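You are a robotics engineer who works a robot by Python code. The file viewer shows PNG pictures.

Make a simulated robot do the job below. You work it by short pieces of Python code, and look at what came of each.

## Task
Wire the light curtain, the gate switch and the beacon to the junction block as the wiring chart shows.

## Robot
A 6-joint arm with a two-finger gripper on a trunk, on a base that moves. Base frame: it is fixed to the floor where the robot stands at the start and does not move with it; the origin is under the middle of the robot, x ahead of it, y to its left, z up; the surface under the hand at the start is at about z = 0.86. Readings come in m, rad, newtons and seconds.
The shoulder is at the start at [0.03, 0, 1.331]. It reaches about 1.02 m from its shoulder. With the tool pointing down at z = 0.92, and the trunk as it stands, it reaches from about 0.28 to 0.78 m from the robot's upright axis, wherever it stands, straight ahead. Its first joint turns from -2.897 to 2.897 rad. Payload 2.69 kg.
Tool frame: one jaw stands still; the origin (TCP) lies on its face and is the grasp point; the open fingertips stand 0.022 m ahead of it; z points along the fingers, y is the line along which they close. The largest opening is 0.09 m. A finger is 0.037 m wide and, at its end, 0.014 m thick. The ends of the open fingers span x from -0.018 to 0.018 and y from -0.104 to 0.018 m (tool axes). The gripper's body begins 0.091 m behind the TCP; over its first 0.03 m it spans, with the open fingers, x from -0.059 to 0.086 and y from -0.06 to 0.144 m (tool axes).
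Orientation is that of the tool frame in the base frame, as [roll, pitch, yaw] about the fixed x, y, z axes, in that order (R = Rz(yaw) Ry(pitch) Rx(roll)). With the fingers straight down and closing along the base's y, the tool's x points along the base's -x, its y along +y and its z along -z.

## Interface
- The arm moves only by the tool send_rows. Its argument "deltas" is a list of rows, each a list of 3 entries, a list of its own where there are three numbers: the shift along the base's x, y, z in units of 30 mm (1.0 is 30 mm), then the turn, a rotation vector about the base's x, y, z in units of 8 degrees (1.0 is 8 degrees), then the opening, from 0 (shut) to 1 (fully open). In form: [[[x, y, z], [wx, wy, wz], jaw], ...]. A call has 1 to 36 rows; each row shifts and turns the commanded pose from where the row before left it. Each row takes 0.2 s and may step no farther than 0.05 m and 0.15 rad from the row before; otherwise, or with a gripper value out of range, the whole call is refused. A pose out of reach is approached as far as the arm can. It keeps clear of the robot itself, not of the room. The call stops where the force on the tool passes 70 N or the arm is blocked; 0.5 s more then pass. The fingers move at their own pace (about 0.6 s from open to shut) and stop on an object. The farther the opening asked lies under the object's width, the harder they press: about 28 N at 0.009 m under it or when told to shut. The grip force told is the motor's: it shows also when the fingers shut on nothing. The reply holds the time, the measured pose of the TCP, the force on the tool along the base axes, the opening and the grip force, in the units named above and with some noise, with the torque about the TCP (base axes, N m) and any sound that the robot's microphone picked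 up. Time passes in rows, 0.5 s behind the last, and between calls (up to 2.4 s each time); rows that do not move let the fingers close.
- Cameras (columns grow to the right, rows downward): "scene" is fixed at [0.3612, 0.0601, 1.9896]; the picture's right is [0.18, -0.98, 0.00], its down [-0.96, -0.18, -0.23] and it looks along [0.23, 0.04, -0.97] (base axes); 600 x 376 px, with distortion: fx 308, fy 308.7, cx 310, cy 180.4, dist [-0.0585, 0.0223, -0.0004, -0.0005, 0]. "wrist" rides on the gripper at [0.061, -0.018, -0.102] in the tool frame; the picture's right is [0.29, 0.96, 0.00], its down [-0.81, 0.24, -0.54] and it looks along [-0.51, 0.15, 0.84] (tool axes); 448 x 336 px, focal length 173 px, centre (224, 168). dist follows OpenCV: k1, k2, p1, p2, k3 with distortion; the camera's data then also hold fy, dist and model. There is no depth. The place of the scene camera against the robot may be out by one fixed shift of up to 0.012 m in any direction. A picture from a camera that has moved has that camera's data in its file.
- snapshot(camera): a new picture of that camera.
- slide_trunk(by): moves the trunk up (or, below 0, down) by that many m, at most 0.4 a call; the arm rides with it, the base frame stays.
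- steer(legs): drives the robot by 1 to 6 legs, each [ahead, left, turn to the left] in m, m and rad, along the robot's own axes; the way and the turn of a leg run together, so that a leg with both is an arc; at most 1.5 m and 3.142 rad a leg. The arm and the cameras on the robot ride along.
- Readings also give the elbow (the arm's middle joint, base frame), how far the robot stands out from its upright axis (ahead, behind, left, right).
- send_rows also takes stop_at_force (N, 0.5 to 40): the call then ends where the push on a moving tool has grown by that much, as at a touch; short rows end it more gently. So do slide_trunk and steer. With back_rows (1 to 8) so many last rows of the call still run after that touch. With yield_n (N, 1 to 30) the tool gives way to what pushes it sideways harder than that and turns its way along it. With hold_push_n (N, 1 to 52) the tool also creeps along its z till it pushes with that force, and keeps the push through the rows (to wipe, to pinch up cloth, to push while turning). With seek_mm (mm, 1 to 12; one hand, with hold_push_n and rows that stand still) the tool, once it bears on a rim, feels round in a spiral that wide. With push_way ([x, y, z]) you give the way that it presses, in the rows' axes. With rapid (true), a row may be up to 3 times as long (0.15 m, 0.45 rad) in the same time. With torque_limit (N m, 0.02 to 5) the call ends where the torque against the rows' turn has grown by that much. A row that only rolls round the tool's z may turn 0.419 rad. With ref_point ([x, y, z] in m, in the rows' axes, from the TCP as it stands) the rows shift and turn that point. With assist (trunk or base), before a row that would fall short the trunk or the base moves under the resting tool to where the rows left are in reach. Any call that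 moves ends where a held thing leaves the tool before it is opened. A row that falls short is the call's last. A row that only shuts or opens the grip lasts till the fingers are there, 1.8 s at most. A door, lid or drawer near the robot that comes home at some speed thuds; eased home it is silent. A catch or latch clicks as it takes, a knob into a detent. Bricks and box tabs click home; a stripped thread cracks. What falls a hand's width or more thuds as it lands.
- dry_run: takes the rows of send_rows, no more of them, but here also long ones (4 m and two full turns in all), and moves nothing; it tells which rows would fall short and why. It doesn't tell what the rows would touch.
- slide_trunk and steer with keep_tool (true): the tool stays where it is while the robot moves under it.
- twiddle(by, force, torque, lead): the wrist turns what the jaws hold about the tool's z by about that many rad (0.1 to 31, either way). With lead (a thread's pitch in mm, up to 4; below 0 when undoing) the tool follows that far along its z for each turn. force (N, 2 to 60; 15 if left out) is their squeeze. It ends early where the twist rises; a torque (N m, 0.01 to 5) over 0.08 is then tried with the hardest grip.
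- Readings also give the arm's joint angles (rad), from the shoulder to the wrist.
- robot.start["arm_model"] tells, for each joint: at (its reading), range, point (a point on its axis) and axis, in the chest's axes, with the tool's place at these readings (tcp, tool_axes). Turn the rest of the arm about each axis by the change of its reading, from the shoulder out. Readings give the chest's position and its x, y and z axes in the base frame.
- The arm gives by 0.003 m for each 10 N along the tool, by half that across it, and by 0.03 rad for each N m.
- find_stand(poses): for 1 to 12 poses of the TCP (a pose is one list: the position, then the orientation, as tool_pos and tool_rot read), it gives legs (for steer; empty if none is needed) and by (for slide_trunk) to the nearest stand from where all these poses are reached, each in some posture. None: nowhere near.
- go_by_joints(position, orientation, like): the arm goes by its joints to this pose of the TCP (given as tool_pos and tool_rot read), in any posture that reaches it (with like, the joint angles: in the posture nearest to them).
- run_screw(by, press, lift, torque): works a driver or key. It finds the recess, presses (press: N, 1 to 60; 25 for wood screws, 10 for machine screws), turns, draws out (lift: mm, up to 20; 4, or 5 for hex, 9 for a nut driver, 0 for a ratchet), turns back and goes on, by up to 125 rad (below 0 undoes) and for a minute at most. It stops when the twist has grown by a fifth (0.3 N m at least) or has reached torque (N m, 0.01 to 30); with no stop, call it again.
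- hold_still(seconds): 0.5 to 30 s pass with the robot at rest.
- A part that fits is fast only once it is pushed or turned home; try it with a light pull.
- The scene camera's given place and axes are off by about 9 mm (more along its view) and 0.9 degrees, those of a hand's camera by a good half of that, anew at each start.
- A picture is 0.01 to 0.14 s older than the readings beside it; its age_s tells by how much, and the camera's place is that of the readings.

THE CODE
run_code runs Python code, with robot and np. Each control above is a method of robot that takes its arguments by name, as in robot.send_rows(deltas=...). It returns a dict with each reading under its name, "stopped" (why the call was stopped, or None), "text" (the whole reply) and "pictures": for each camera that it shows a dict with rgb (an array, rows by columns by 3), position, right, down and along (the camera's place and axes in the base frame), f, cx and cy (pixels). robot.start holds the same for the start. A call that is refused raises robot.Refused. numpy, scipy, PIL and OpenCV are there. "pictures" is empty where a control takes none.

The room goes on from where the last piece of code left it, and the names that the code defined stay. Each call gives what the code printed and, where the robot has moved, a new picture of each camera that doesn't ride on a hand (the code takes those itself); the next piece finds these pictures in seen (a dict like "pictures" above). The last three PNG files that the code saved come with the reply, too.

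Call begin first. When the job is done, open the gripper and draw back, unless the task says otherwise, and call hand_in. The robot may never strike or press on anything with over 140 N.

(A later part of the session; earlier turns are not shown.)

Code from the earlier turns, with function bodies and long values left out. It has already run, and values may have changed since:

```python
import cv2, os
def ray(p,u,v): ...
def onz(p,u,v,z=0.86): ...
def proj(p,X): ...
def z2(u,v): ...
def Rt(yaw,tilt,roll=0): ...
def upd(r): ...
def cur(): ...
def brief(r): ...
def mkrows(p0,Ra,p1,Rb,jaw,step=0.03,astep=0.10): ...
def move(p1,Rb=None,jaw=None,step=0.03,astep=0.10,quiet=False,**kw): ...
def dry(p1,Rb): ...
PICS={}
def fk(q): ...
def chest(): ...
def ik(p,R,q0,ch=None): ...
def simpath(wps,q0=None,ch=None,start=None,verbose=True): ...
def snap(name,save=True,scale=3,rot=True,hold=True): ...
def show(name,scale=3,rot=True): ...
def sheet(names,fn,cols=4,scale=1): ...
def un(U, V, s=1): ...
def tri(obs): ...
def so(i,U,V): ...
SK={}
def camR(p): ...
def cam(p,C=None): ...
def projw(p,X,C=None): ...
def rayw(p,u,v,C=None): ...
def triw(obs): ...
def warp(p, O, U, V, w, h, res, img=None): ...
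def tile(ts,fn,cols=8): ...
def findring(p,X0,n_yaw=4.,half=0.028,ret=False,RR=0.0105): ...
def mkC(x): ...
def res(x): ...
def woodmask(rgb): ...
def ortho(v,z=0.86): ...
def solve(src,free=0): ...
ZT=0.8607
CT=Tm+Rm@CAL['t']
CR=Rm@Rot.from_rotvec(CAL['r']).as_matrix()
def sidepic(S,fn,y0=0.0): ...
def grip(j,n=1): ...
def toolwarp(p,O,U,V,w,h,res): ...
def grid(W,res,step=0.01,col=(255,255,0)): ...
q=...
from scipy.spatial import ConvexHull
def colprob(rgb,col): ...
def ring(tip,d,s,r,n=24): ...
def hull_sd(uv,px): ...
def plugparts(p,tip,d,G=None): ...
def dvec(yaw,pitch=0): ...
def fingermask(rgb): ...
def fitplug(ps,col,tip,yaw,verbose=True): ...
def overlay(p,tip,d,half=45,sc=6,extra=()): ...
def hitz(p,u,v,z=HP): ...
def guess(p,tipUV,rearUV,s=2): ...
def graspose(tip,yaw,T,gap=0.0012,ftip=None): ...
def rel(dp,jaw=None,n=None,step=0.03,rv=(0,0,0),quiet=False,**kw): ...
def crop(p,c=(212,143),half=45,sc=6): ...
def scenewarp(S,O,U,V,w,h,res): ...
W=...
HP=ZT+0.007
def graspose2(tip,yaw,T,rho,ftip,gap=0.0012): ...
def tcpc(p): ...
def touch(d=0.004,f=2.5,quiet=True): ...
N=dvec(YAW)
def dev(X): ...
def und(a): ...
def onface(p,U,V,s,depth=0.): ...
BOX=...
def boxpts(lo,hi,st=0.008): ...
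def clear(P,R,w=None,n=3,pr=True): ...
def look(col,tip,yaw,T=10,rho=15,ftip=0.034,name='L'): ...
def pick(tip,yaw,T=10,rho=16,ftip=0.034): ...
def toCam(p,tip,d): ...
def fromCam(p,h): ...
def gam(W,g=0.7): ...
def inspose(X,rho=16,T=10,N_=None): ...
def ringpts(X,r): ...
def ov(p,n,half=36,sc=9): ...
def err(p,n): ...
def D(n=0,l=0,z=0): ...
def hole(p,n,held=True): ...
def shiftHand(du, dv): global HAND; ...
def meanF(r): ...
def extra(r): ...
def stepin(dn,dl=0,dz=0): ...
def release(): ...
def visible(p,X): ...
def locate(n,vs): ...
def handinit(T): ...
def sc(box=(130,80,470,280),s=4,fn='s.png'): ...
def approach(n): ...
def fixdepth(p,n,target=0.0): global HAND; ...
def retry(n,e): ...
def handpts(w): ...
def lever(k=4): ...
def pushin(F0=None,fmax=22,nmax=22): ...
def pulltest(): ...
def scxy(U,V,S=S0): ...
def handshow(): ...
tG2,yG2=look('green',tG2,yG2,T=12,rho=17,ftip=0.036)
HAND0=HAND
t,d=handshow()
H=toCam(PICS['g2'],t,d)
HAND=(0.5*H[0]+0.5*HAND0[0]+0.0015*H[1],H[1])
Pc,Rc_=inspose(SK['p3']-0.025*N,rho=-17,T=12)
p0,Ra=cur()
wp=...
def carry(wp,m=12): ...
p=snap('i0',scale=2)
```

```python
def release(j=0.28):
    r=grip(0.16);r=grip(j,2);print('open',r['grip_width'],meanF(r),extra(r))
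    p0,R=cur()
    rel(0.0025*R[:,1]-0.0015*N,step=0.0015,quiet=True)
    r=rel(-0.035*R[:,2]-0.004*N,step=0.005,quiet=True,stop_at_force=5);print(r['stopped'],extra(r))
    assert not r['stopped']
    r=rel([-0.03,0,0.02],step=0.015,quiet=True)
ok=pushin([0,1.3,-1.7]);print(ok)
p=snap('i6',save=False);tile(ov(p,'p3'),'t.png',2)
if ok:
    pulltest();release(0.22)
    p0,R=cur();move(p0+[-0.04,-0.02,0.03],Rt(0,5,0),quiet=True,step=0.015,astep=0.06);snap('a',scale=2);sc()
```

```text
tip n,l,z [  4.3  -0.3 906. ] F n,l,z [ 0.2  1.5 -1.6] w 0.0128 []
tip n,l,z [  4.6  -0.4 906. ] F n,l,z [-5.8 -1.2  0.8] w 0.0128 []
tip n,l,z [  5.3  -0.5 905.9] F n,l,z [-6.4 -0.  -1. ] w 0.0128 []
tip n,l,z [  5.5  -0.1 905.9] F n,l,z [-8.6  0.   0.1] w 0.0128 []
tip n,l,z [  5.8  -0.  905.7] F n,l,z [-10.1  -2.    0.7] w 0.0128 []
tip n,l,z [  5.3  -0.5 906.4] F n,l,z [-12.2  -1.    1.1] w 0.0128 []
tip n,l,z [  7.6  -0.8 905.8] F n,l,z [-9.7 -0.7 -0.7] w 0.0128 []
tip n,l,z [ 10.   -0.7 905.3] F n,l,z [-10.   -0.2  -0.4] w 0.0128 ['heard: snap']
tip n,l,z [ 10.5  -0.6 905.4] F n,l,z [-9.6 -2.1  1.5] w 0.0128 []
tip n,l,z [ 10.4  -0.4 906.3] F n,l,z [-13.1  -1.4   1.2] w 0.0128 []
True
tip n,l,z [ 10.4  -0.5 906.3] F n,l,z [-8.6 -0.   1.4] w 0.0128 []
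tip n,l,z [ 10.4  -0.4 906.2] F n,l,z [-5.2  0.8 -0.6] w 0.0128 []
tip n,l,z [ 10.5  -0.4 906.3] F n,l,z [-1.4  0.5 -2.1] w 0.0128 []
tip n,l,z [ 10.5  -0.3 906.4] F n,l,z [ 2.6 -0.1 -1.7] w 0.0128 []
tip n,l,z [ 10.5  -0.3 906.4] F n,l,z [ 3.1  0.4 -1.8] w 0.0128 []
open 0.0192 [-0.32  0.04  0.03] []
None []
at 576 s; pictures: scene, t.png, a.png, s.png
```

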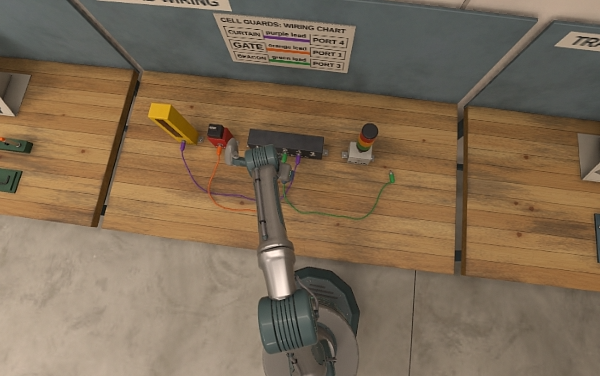

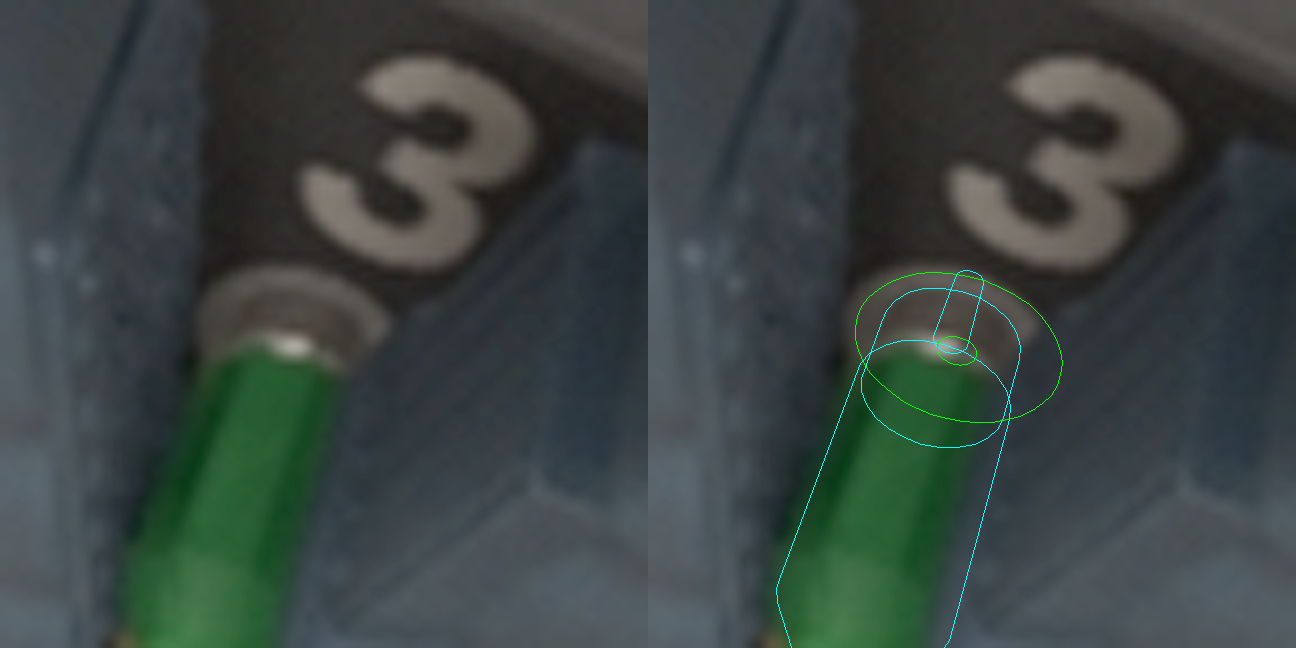

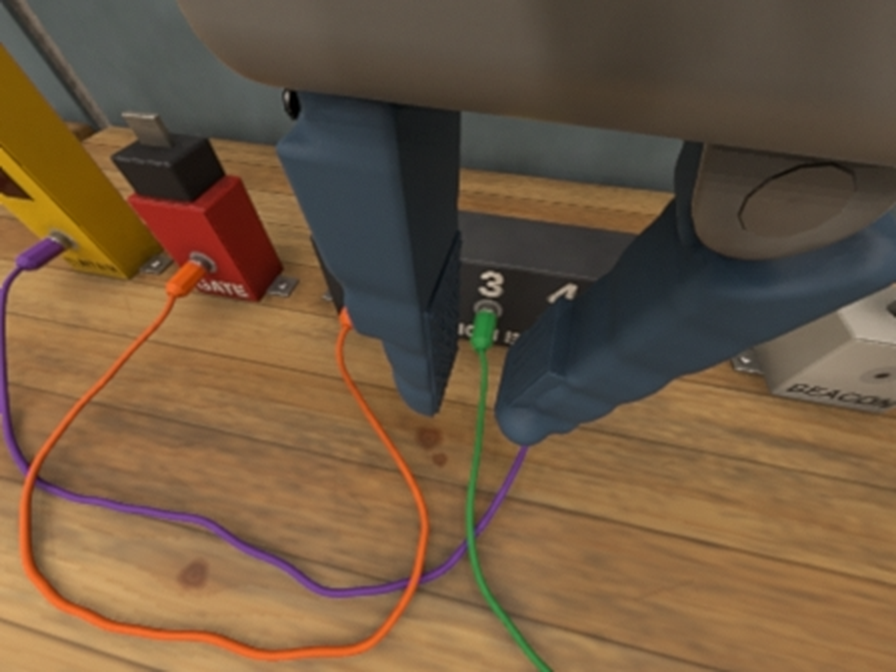

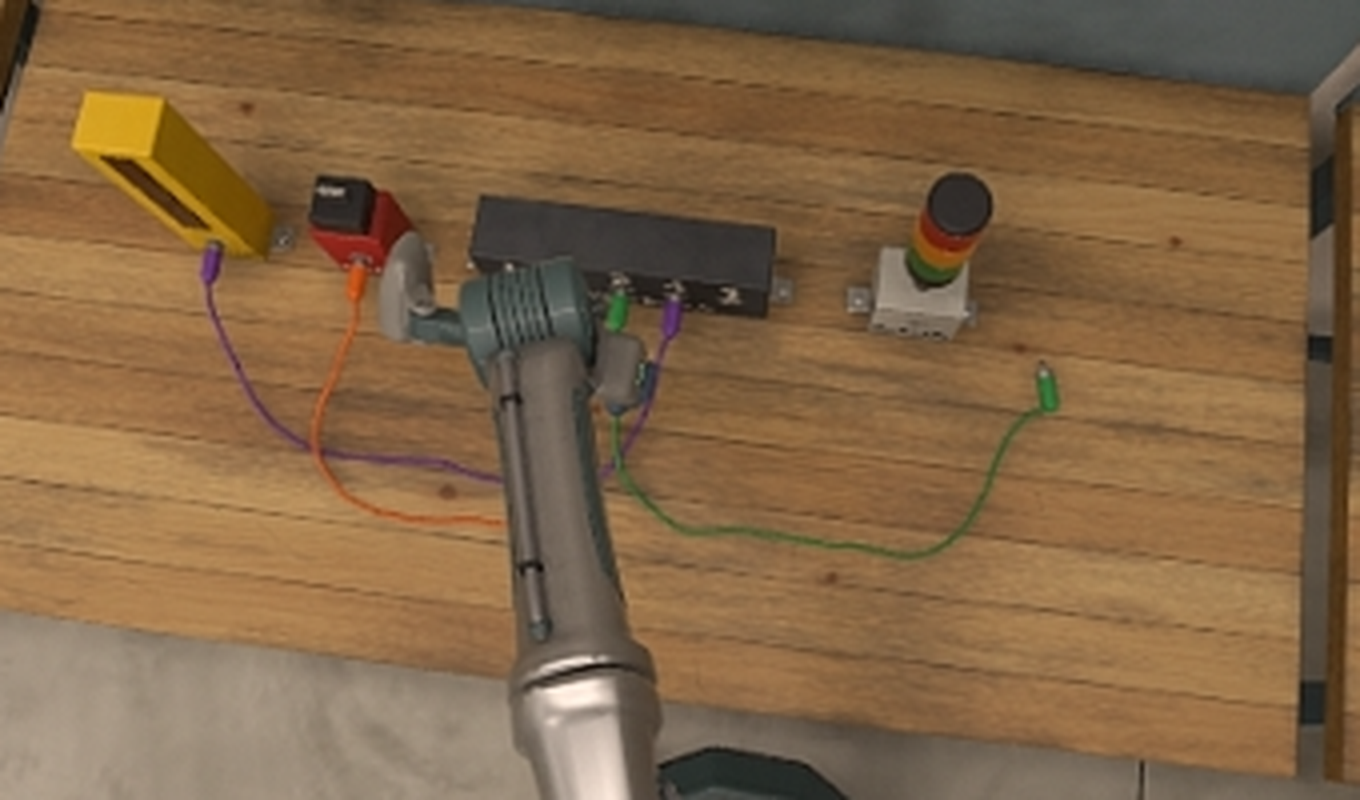

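```python
BOX['plug3']=([-0.06,-0.0085,0.897],[0,0.0085,0.914])
wp=[([0.56,0.08,1.0],Rt(-10,10)),([0.60,0.0,0.95],Rt(0,15)),([0.58,-0.06,1.0],Rt(10,30,10)),([0.60,-0.13,0.96],Rt(25,15)),([0.60,-0.16,1.03],Rt(25,25,0))]
simpath(wp)
for w_ in wp:clear(*w_,0.09)
for i,w_ in enumerate(wp):
    r=move(*w_,jaw=1.0,quiet=True);snap('e%d'%i,save=False)
sheet(['e%d'%i for i in range(5)],'sheet.png',cols=3)
for v in ['e%d'%i for i in range(5)]+['bv1','bv3','bv4','bv5','v2']:
    if visible(PICS[v],SK['bea']):X,s=hole(PICS[v],'bea',False);print(v,round(s,2),dev(X)*1000)
```

```text
[0.56 0.08 1.  ] q [-0.15  0.3   0.    1.74 -0.07  0.94  0.37] maxstep 0.05 min|q6| 0.94 err 0.0000 
[0.6  0.   0.95] q [ 0.02  0.38  0.    1.77  0.01  0.72 -0.02] maxstep 0.10 min|q6| 0.72 err 0.0000 
[ 0.58 -0.06  1.  ] q [ 0.27  0.24  0.    1.91  0.62  0.65 -0.83] maxstep 0.22 min|q6| 0.63 err 0.0000 
[ 0.6  -0.13  0.96] q [ 0.3   0.44  0.    1.65  0.23  0.87 -0.87] maxstep 0.08 min|q6| 0.70 err 0.0000 
[ 0.6  -0.16  1.03] q [ 0.41  0.35  0.    1.63  0.42  0.9  -1.06] maxstep 0.06 min|q6| 0.87 err 0.0000 
[(102.5, 'fixed', 'block'), (103.6, 'tip', 'block'), (106.1, 'fixed', 'plug4')]
[(64.8, 'tip', 'beacon'), (65.5, 'fixed', 'beacon'), (69.2, 'box', 'lamp')]
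[(91.0, 'tip', 'lamp'), (93.3, 'fixed', 'lamp'), (98.8, 'tip', 'beacon')]
[(81.1, 'tip', 'beacon'), (82.4, 'fixed', 'beacon'), (88.8, 'box', 'lamp')]
[(105.4, 'fixed', 'lamp'), (107.2, 'tip', 'lamp'), (114.6, 'pod', 'lamp')]
e0 0.96 [   0.     -272.2759  904.1299]
e1 0.98 [   0.     -270.1149  906.0771]
e2 0.97 [   0.     -268.8217  904.0913]
bv1 0.97 [  -0.     -270.611   905.2617]
bv3 0.96 [   0.     -270.3973  906.4102]
bv4 0.98 [  -0.     -271.8908  906.1186]
bv5 0.96 [   0.     -268.1296  904.6709]
v2 0.98 [  -0.     -269.2478  907.4347]
at 586 s; pictures: scene, sheet.png
```

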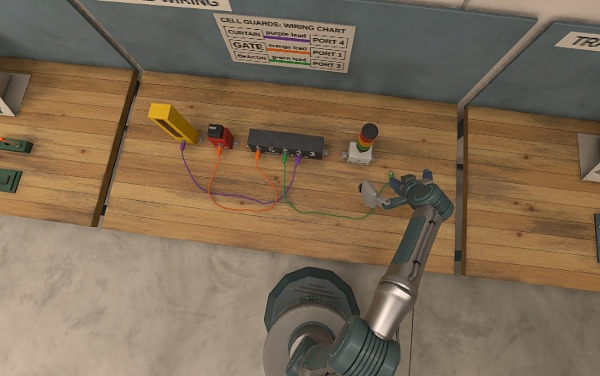

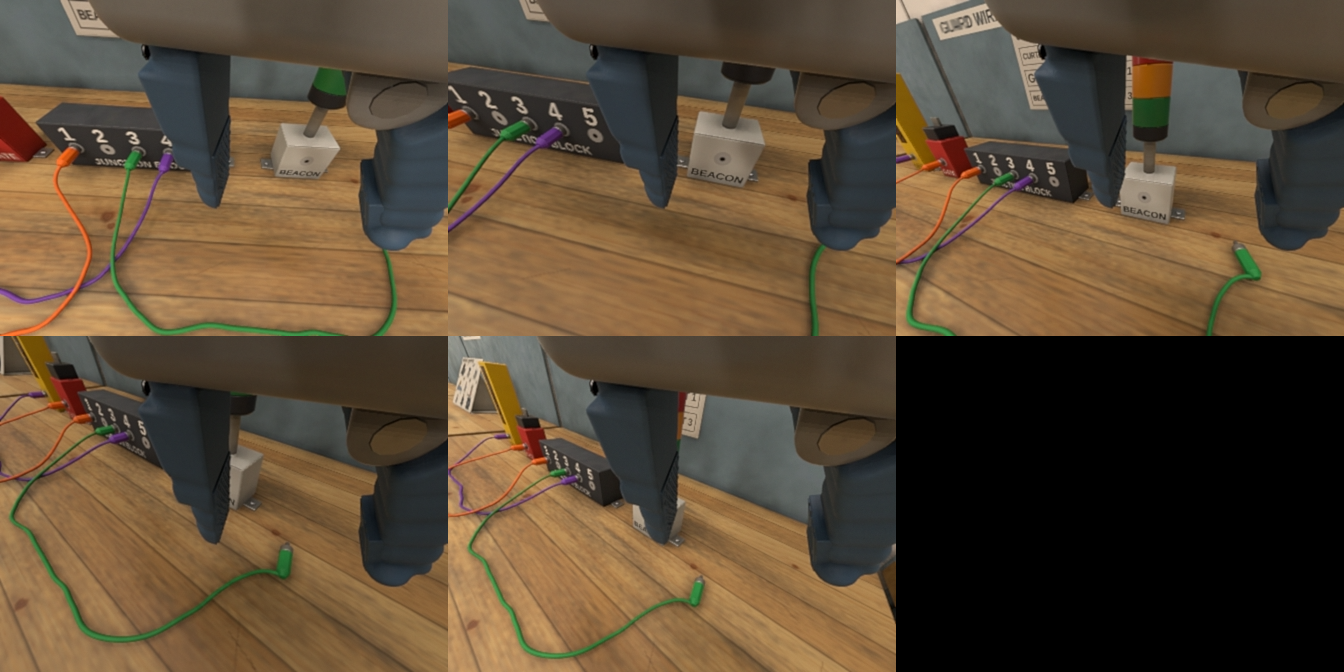

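```python
SK['bea']=und([0,-0.2704,0.9056])
for rho in(-12,-17,-22):
    Pp,R=inspose(SK['bea']+0.013*N,rho=rho,T=12);print(rho,end=' ');clear(Pp,R,0.025,n=7)
p=PICS['e3'];tG1,yG1=fitplug([p],'green',*guess(p,(287,544-336),(284,575-336),1))
P,R=graspose2(tG1,yG1,12,17,0.035)
simpath([(P+[0,0,0.06]+0.02*dvec(yG1),Rt(yG1,0)),(P,R)]);clear(P,R,0.03)
move(P+[-0.03,0,0.12],Rt(yG1,5),jaw=0.35,quiet=True)
tG1,yG1=look('green',tG1,yG1,T=12,rho=17,ftip=0.035)
P,R=graspose2(tG1,yG1,12,17,0.035)
W,_=warp(PICS['L1'],np.array([tG1[0],tG1[1],ZT+0.005])+0.01*dvec(yG1)+0.05*dvec(yG1+90),-dvec(yG1+90),-dvec(yG1),500,500,0.0002)
X=boxpts([-.0185,0,.012],[.0185,.014,.022],1)@R.T+P;O_=np.array([tG1[0],tG1[1],0])+0.01*dvec(yG1)+0.05*dvec(yG1+90)
q=np.c_[(X-O_)@-dvec(yG1+90),(X-O_)@-dvec(yG1)]/0.0002
W=np.ascontiguousarray(W);cv2.polylines(W,[q[ConvexHull(q).vertices].astype(np.int32)],True,(0,255,255),1);tile([W],'t2.png',1)
```

```text
-12 [(-0.4, 'box', 'lamp'), (4.4, 'tip', 'beacon'), (4.6, 'fixed', 'beacon'), (4.7, 'moving', 'beacon'), (14.3, 'wrist', 'lamp'), (21.4, 'moving', 'lamp'), (21.9, 'body', 'lamp')]
-17 [(-0.4, 'box', 'lamp'), (4.4, 'tip', 'beacon'), (4.6, 'fixed', 'beacon'), (4.7, 'moving', 'beacon'), (11.8, 'pod', 'block'), (14.3, 'wrist', 'lamp'), (20.3, 'moving', 'lamp')]
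-22 [(-3.4, 'pod', 'block'), (4.4, 'tip', 'beacon'), (4.6, 'fixed', 'beacon'), (4.6, 'moving', 'beacon'), (8.7, 'box', 'lamp'), (14.3, 'wrist', 'lamp'), (19.6, 'moving', 'lamp')]
plug tip [ 0.6863 -0.17  ] yaw 16.1 rms 0.168
[ 0.6707 -0.1698  0.9436] q [ 0.27  0.77  0.    1.11  0.    1.26 -0.54] maxstep 0.13 min|q6| 0.94 err 0.0000 
[ 0.6515 -0.1754  0.8836] q [ 0.41  0.78  0.    1.29  0.4   1.12 -0.84] maxstep 0.10 min|q6| 1.12 err 0.0000 
[(33.8, 'pod', 'lamp'), (70.2, 'fixed', 'beacon'), (74.6, 'pod', 'beacon')]
[(-5.1, 'pod', 'lamp'), (28.8, 'wrist', 'lamp'), (38.7, 'podarm', 'lamp')]
Traceback (most recent call last):
  File "code82", line 9, in <module>
    tG1,yG1=look('green',tG1,yG1,T=12,rho=17,ftip=0.035)
            ~~~~^^^^^^^^^^^^^^^^^^^^^^^^^^^^^^^^^^^^^^^^
  File "code38", line 5, in look
    assert clear(P+[0,0,0.06]+0.02*d,Rt(yaw,0,0),0.032)>2
           ^^^^^^^^^^^^^^^^^^^^^^^^^^^^^^^^^^^^^^^^^^^^^^
AssertionError
at 588 s; pictures: scene
```

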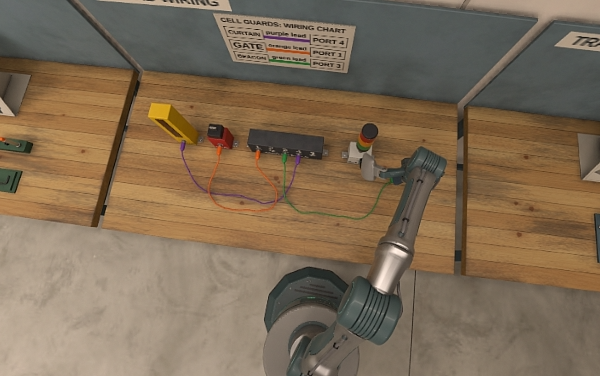

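```python
print(clear(*cur(),0.032))
P,R=graspose2(tG1,yG1,12,17,0.035)
for h_ in(0.06,0.018):assert clear(P+[0,0,h_],R,0.032)>10
move(P+[-0.03,0,0.10],R,quiet=True,astep=0.05);move(P+[0,0,0.06],R,quiet=True,step=0.015)
p1=snap('L1',scale=2);t,y=fitplug([p1],'green',tG1,yG1)
P,R=graspose2(t,y,12,17,0.035);assert clear(P,R,0.032)>10
move(P+[0,0,0.018],R,quiet=True,step=0.015)
p2=snap('L2',save=False);t2,y2=fitplug([p2],'green',t,y);tG1,yG1=fitplug([p1,p2],'green',t2,y2)
P,R=graspose2(tG1,yG1,12,17,0.035)
O_=np.array([tG1[0],tG1[1],ZT+0.005])+0.01*dvec(yG1)+0.05*dvec(yG1+90)
W,_=warp(PICS['L1'],O_,-dvec(yG1+90),-dvec(yG1),540,540,0.0002)
X=boxpts([-.0185,0,.012],[.0185,.014,.022],1)@R.T+P
q=np.c_[(X-O_)@-dvec(yG1+90),(X-O_)@-dvec(yG1)]/0.0002
W=np.ascontiguousarray(W);cv2.polylines(W,[q[ConvexHull(q).vertices].astype(np.int32)],True,(0,255,255),1)
tile([overlay(p1,tG1,dvec(yG1)),overlay(p2,tG1,dvec(yG1)),W],'t.png',3)
```

```text
[(50.7, 'pod', 'lamp'), (83.0, 'wrist', 'lamp'), (86.0, 'box', 'lamp')]
50.7
[(33.8, 'pod', 'lamp'), (70.2, 'fixed', 'beacon'), (79.3, 'tip', 'beacon')]
[(33.8, 'pod', 'lamp'), (70.2, 'fixed', 'beacon'), (79.3, 'tip', 'beacon')]
plug tip [ 0.687  -0.1703] yaw 16.3 rms 0.159
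[(33.5, 'pod', 'lamp'), (70.3, 'fixed', 'beacon'), (74.6, 'pod', 'beacon')]
plug tip [ 0.6867 -0.1708] yaw 15.9 rms 0.173
plug tip [ 0.6868 -0.1706] yaw 16.2 rms 0.169
at 593 s; pictures: scene, L1.png, t.png
```

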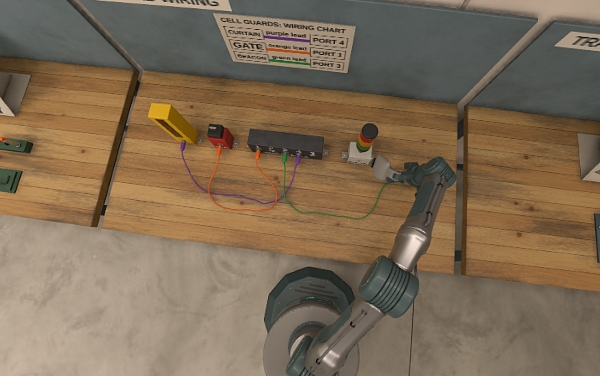

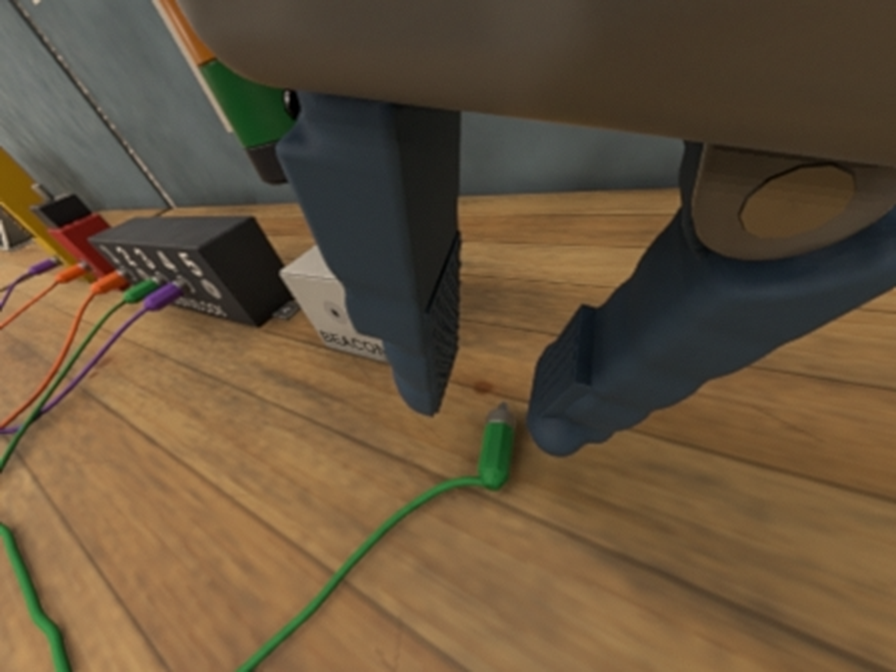

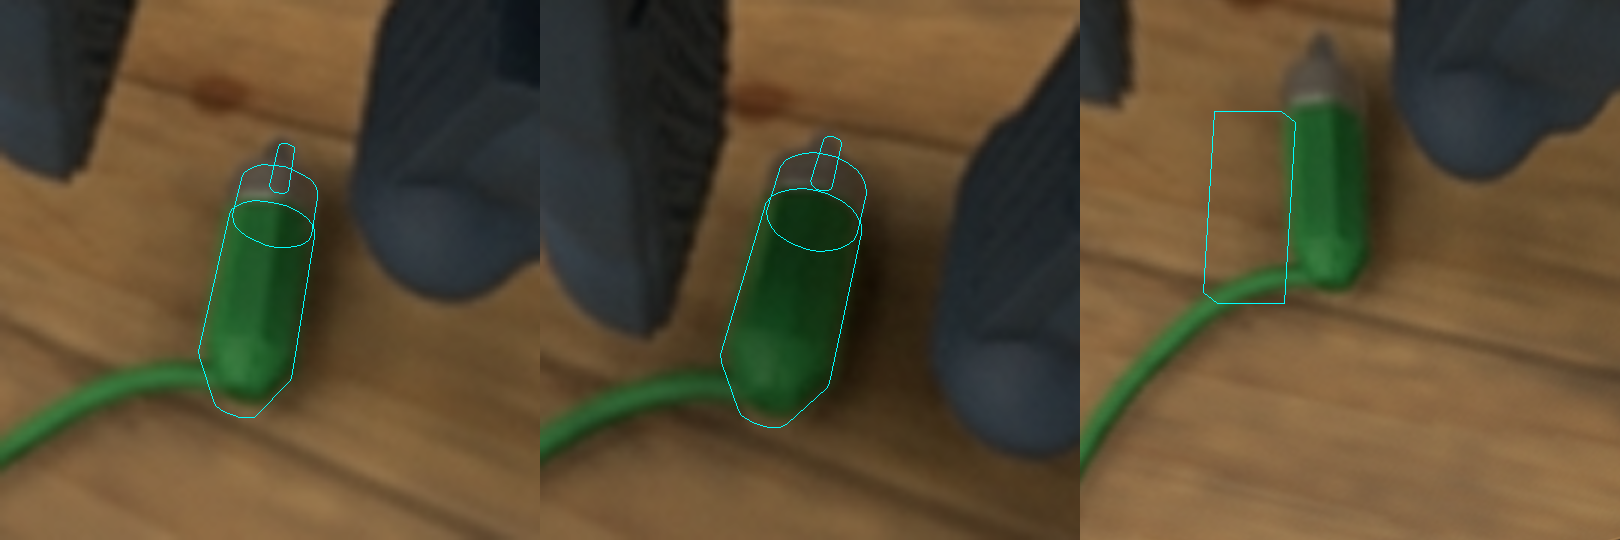

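```python
P,R=graspose2(tG1,yG1,4,16,0.023);clear(P,R,0.03);clear(P+[0,0,0.018],R,0.03)
assert clear(P,R,0.03,pr=False)>8
move(P+[0,0,0.018],R,quiet=True,step=0.008,astep=0.04)
pick(tG1,yG1,T=4,rho=16,ftip=0.023)
```

```text
[(7.9, 'pod', 'lamp'), (60.3, 'pod', 'beacon'), (62.3, 'podarm', 'lamp')]
[(7.9, 'pod', 'lamp'), (62.3, 'podarm', 'lamp'), (63.5, 'fixed', 'beacon')]
Traceback (most recent call last):
  File "code84", line 3, in <module>
    assert clear(P,R,0.03,pr=False)>8
           ^^^^^^^^^^^^^^^^^^^^^^^^^^
AssertionError
at 593 s; pictures: none, as the robot has not moved
```

```python
P,R=graspose2(tG1,yG1,9,16,0.025);clear(P,R,0.03)
X=boxpts([-.0185,0,.012],[.0185,.014,.022],1)@R.T+P;print('finger covers s up to',((tG1-X)@dvec(yG1)).max())
assert clear(P,R,0.03,pr=False)>12
move(P+[0,0,0.018],R,quiet=True,step=0.008,astep=0.04)
pick(tG1,yG1,T=9,rho=16,ftip=0.025)
```

```text
[(18.4, 'pod', 'lamp'), (64.7, 'fixed', 'beacon'), (66.8, 'pod', 'beacon')]
finger covers s up to 0.04139502072052724
[(18.4, 'pod', 'lamp'), (64.7, 'fixed', 'beacon'), (66.8, 'pod', 'beacon')]
touch z 0.8843 F [0.7, 0.6, 2.0] w 0.0217 gf 0.1 stopped
touch z 0.8826 F [0.8, 0.8, 2.0] w 0.0168 gf 0.0 stopped
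touch z 0.8826 F [0.9, 0.6, 2.1] w 0.0137 gf 3.0 stopped
0.0133 12.5
0.0128 28.5 [1.0, 0.7, 1.1]
lifted 0.0128 27.4
at 608 s; pictures: scene, t.png
```

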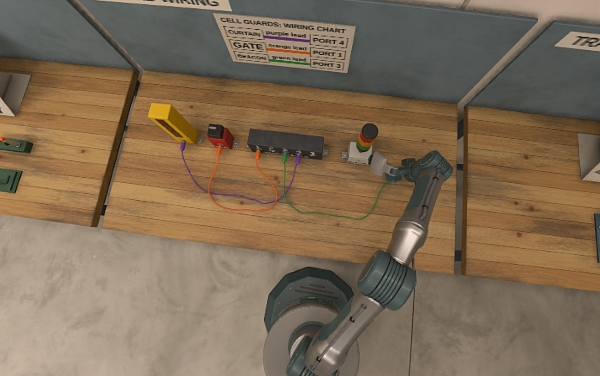

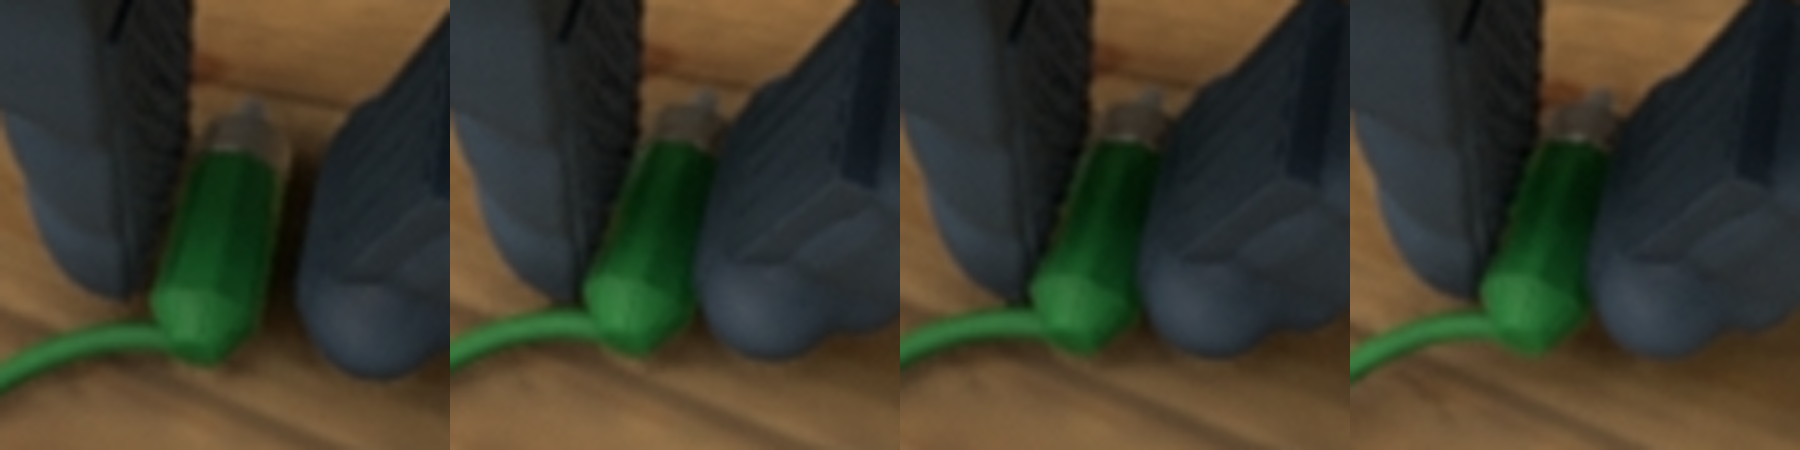

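```python
p0,Ra=cur()
wp=[(p0+[-0.05,-0.01,0.025],Ra),([0.56,-0.19,0.925],Rt(-35,9,16)),([0.535,-0.21,0.915],Rt(-75,9,16)),([0.54,-0.265,0.897],Rt(-80,9,16))]
simpath(wp)
for w_ in wp:clear(*w_,0.013,n=1)
carry(wp)
snap('a',scale=2);sc();
```

```text
[ 0.6097 -0.1812  0.9185] q [ 0.43  0.67  0.    1.39  0.35  1.16 -0.83] maxstep 0.08 min|q6| 1.16 err 0.0000 
[ 0.56  -0.19   0.925] q [ 0.45  0.43  0.    1.79  0.36  0.75 -0.06] maxstep 0.10 min|q6| 0.75 err 0.0000 
[ 0.535 -0.21   0.915] q [0.42 0.36 0.   1.93 0.1  0.54 0.84] maxstep 0.15 min|q6| 0.54 err 0.0000 
[ 0.54  -0.265  0.897] q [0.5  0.44 0.   1.86 0.09 0.53 0.85] maxstep 0.04 min|q6| 0.53 err 0.0000 
[(70.4, 'pod', 'lamp')]
[(60.5, 'pod', 'lamp')]
[(94.1, 'pod', 'lamp')]
[(101.9, 'body', 'table')]
0.0128 [0.1, -0.4, -0.3] None []
0.0128 [0.2, -0.3, 1.0] None []
0.0128 [0.0, -0.1, 0.0] None []
0.0128 [1.1, -0.3, -0.2] None []
at 617 s; pictures: scene, a.png, s.png
```

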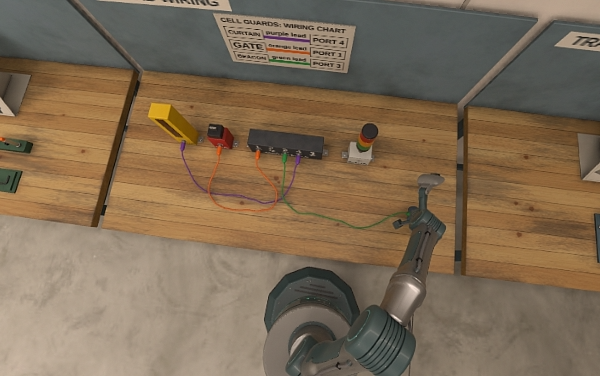

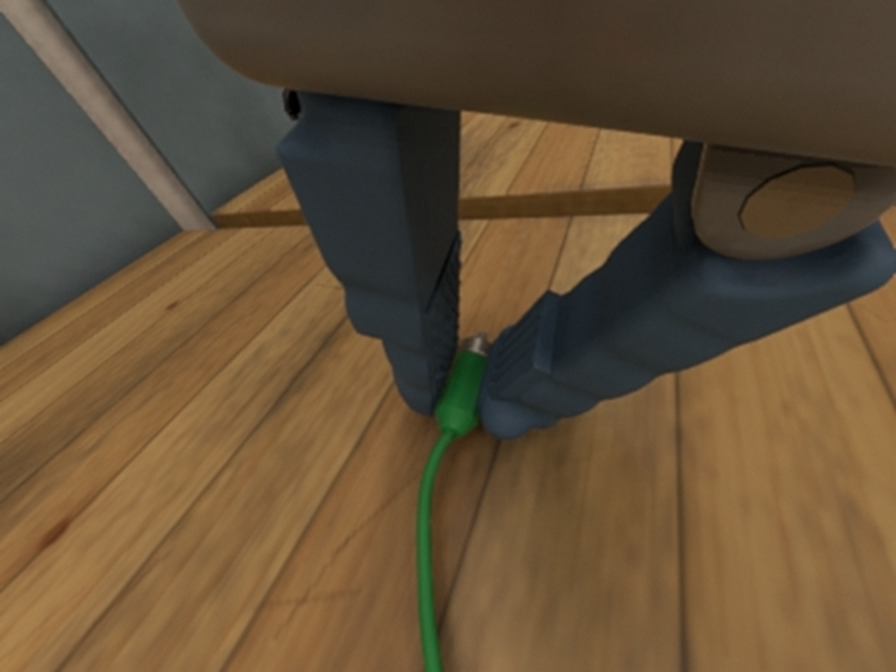

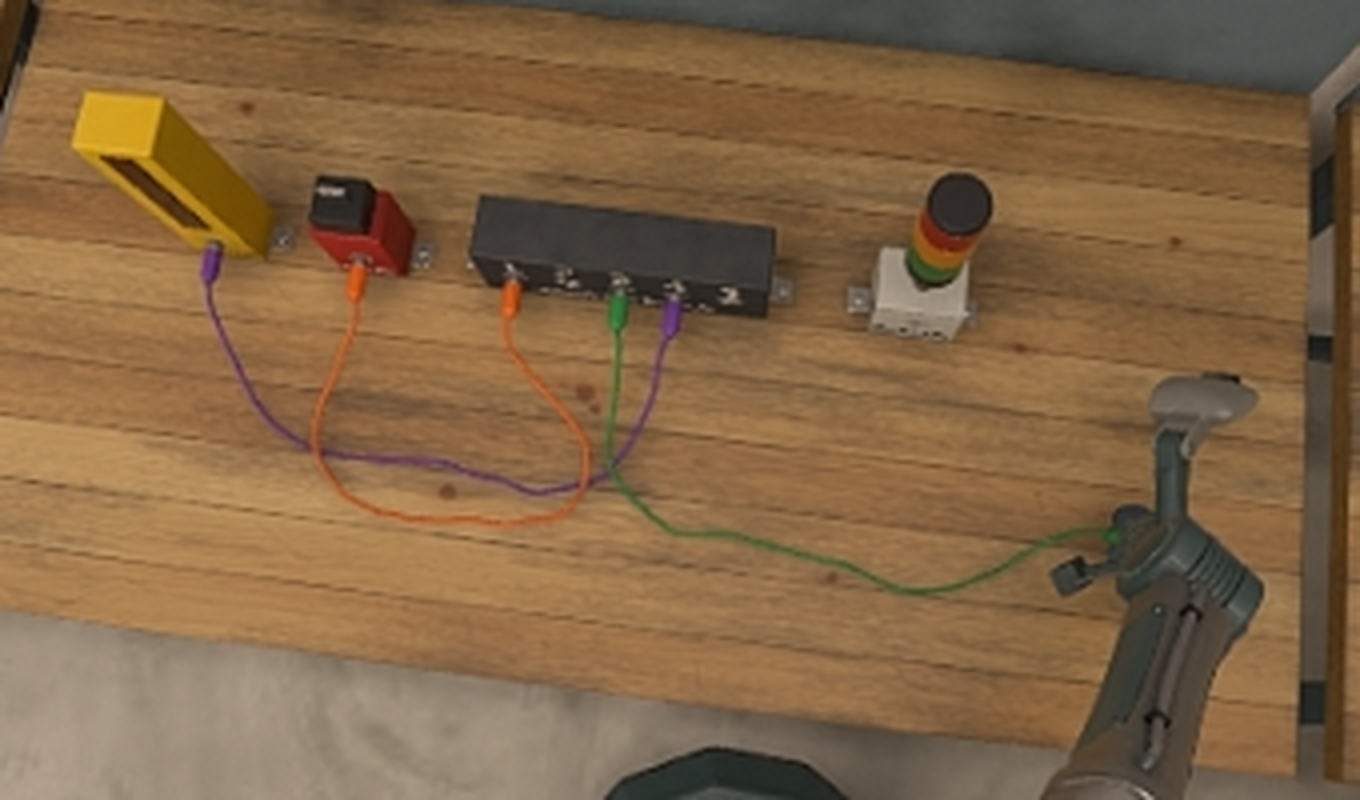

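```python
touch(0.02)
rel([0,0,0.001],quiet=True);grip(0.17);rel([0,0,0.002],jaw=0.23,quiet=True);rel([0,0,0.03],step=0.008,quiet=True)
p0,Ra=cur();tG1=p0*[1,1,0]+[0,0,HP]+0.025*dvec(-80)+0.004*dvec(-170)
tG1,yG1=look('green',tG1,-80,T=13,rho=17,ftip=0.0365)
```

```text
touch z 0.8826 F [0.5, 0.1, 1.6] w 0.0128 gf 28.2 stopped
[(157.0, 'pod', 'lamp'), (171.9, 'pod', 'beacon'), (173.1, 'box', 'table')]
plug tip [ 0.5327 -0.2834] yaw -94.1 rms 0.045
[(99.4, 'cam', 'table'), (102.3, 'body', 'table'), (124.3, 'box', 'table')]
plug tip [ 0.5341 -0.2822] yaw -94.3 rms 0.043
plug tip [ 0.5337 -0.2828] yaw -93.9 rms 0.136
at 628 s; pictures: scene, t.png, L1.png
```

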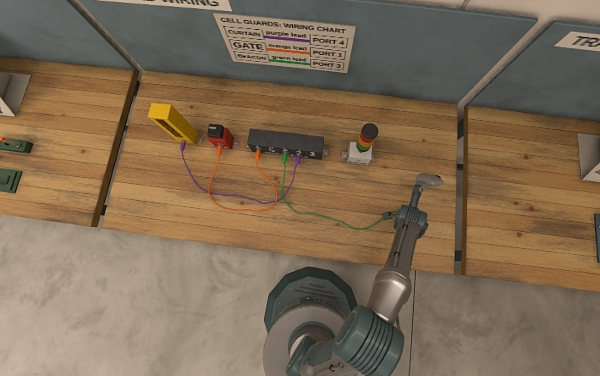

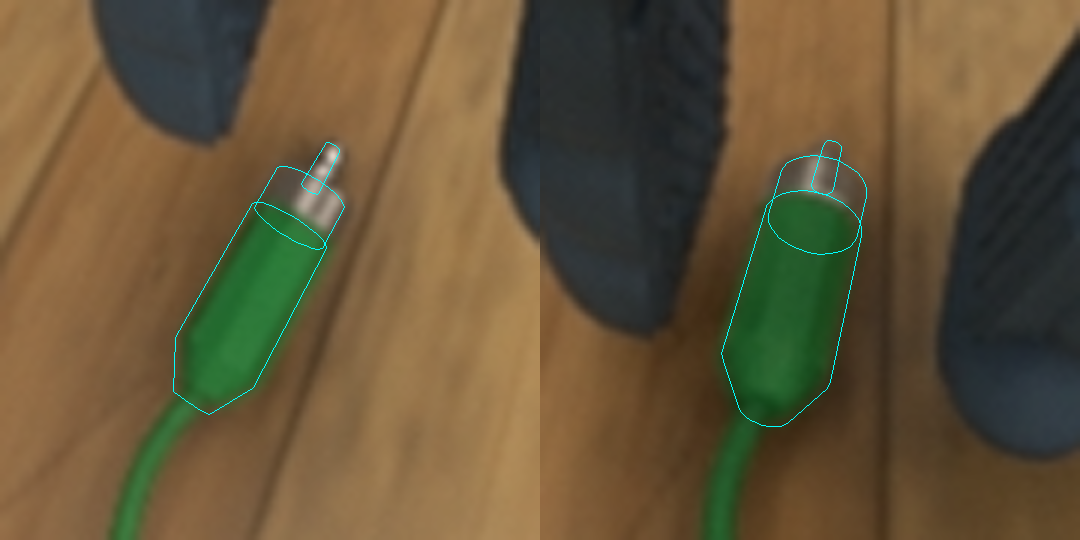

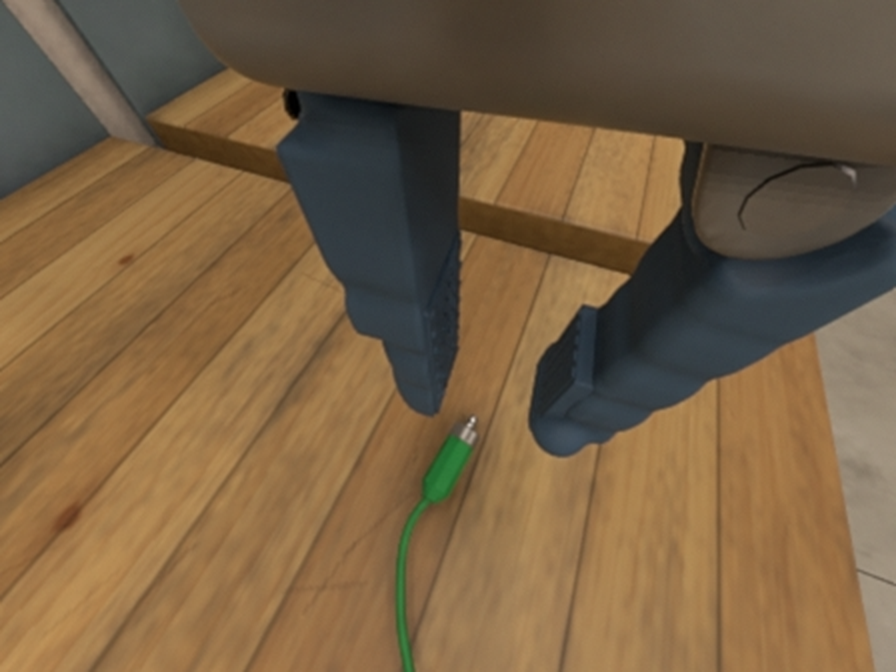

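```python
HAND0=HAND
pick(tG1,yG1,T=13,rho=17,ftip=0.0365)
t,d=handshow()
H=toCam(PICS['g2'],t,d);print(CT+CR@H[0],CR@H[1],'prev',CT+CR@HAND0[0])
```

```text
[(81.4, 'cam', 'table'), (84.3, 'body', 'table'), (106.3, 'box', 'table')]
touch z 0.8864 F [-0.4, 0.3, 1.4] w 0.0214 gf 0.0 stopped
touch z 0.8839 F [1.1, -0.6, 1.7] w 0.0158 gf 0.1 free
touch z 0.8839 F [0.0, -0.8, 1.9] w 0.014 gf 2.7 stopped
0.0132 12.2
0.0129 27.6 [0.5, 0.0, 1.1]
lifted 0.0129 28.0
[-0.0354 -0.0085  0.0219] [-0.9755 -0.0251  0.2183] prev [-0.035  -0.0085  0.0215]
at 642 s; pictures: scene, t.png, t2.png
```

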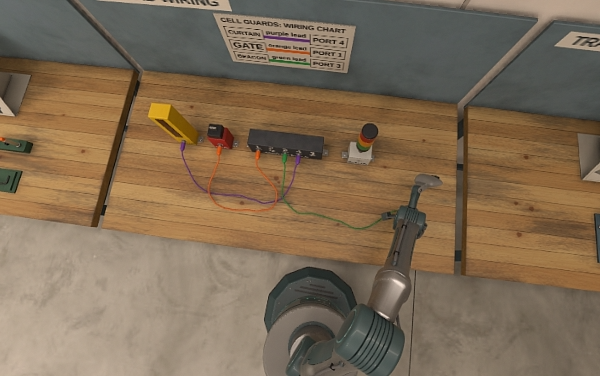

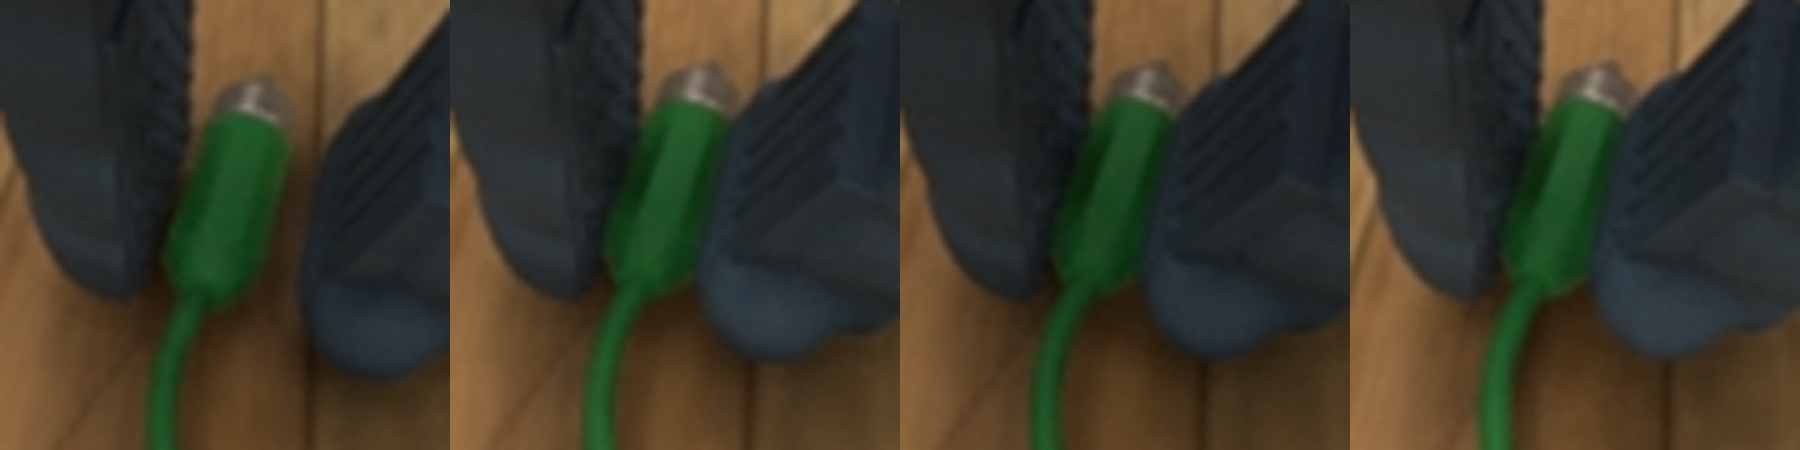

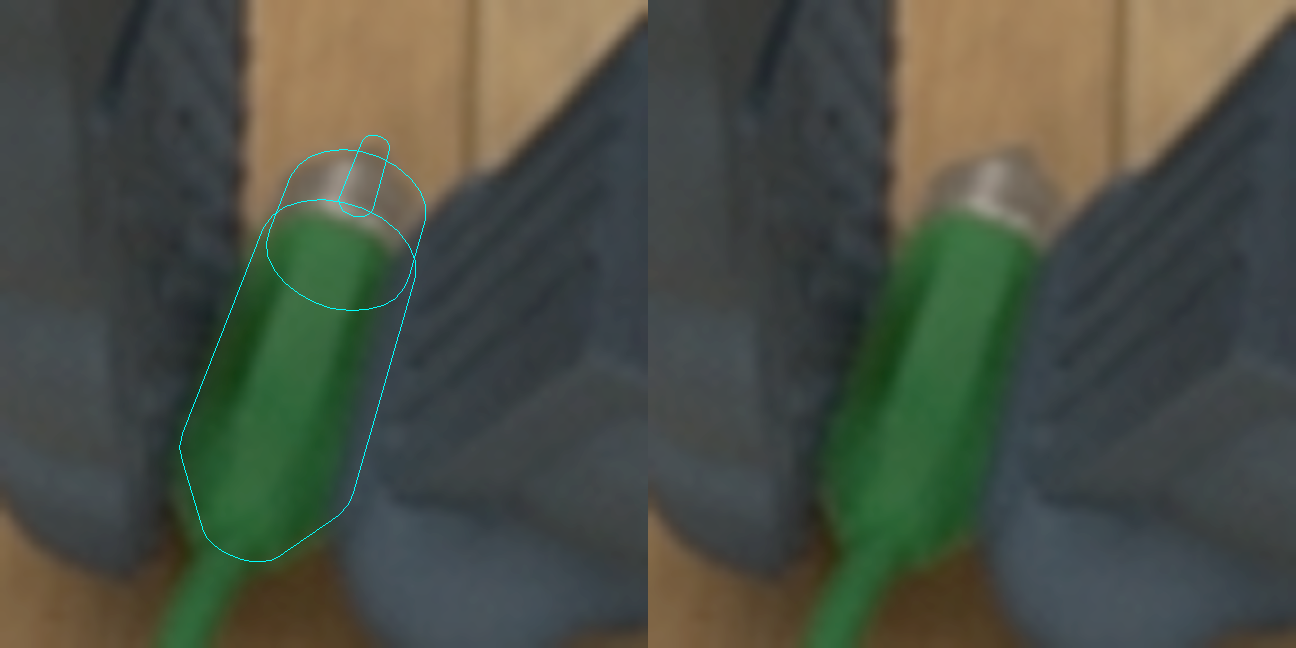

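```python
HAND=(0.5*H[0]+0.5*HAND0[0]-0.0013*H[1],H[1])
Pc,Rc_=inspose(SK['bea']-0.025*N,rho=-17,T=13)
clear(*inspose(SK['bea']+0.012*N,rho=-17,T=13),0.025,n=6)
p0,Ra=cur()
wp=[(p0+[0,0.01,0.05],Ra),([0.53,-0.16,0.97],Rt(-45,13,10)),([0.56,-0.07,0.96],Rt(-5,13,-8)),(Pc+[-0.02,0,0.02],Rc_),(Pc,Rc_)]
simpath(wp)
for w_ in wp:clear(*w_,0.013,n=2)
carry(wp)
p=snap('i0',scale=2);e=err(p,'bea');tile(ov(p,'bea',40,10),'t.png',2);sc();
```

```text
[(2.4, 'box', 'lamp'), (4.2, 'tip', 'beacon'), (4.5, 'moving', 'beacon'), (4.7, 'fixed', 'beacon'), (13.0, 'pod', 'block'), (18.8, 'wrist', 'lamp')]
[ 0.5401 -0.2356  0.9452] q [ 0.38  0.34  0.    1.88 -0.23  0.58  1.46] maxstep 0.06 min|q6| 0.52 err 0.0000 
[ 0.53 -0.16  0.97] q [0.34 0.26 0.   1.9  0.09 0.7  0.41] maxstep 0.12 min|q6| 0.58 err 0.0000 
[ 0.56 -0.07  0.96] q [ 0.08  0.31  0.    1.85 -0.2   0.76  0.12] maxstep 0.04 min|q6| 0.71 err 0.0000 
[ 0.6062 -0.0364  0.9363] q [-0.04  0.43  0.    1.75 -0.41  0.76  0.19] maxstep 0.07 min|q6| 0.76 err 0.0000 
[ 0.6262 -0.0364  0.9163] q [-0.03  0.5   0.    1.7  -0.42  0.75  0.2 ] maxstep 0.07 min|q6| 0.75 err 0.0000 
[(129.5, 'pod', 'lamp'), (142.5, 'cam', 'table')]
[(54.8, 'pod', 'lamp'), (126.8, 'podarm', 'lamp')]
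[(93.3, 'pod', 'lamp'), (104.5, 'box', 'lamp')]
[(59.2, 'pod', 'block'), (59.4, 'box', 'lamp')]
[(31.7, 'pod', 'block'), (39.4, 'box', 'lamp')]
0.0129 [-0.2, -0.1, -0.2] None []
0.0129 [-0.4, 0.3, 0.5] None []
0.0129 [0.2, -0.6, -0.3] None []
0.0129 [0.0, 0.2, -0.1] None []
0.0129 [-0.2, 0.1, 0.1] None []
score 0.94 hole-SK [-0.      1.1596 -0.2486] tip-hole mm [-25.2734  -1.3419   1.8465]
at 653 s; pictures: scene, i0.png, t.png, s.png
```

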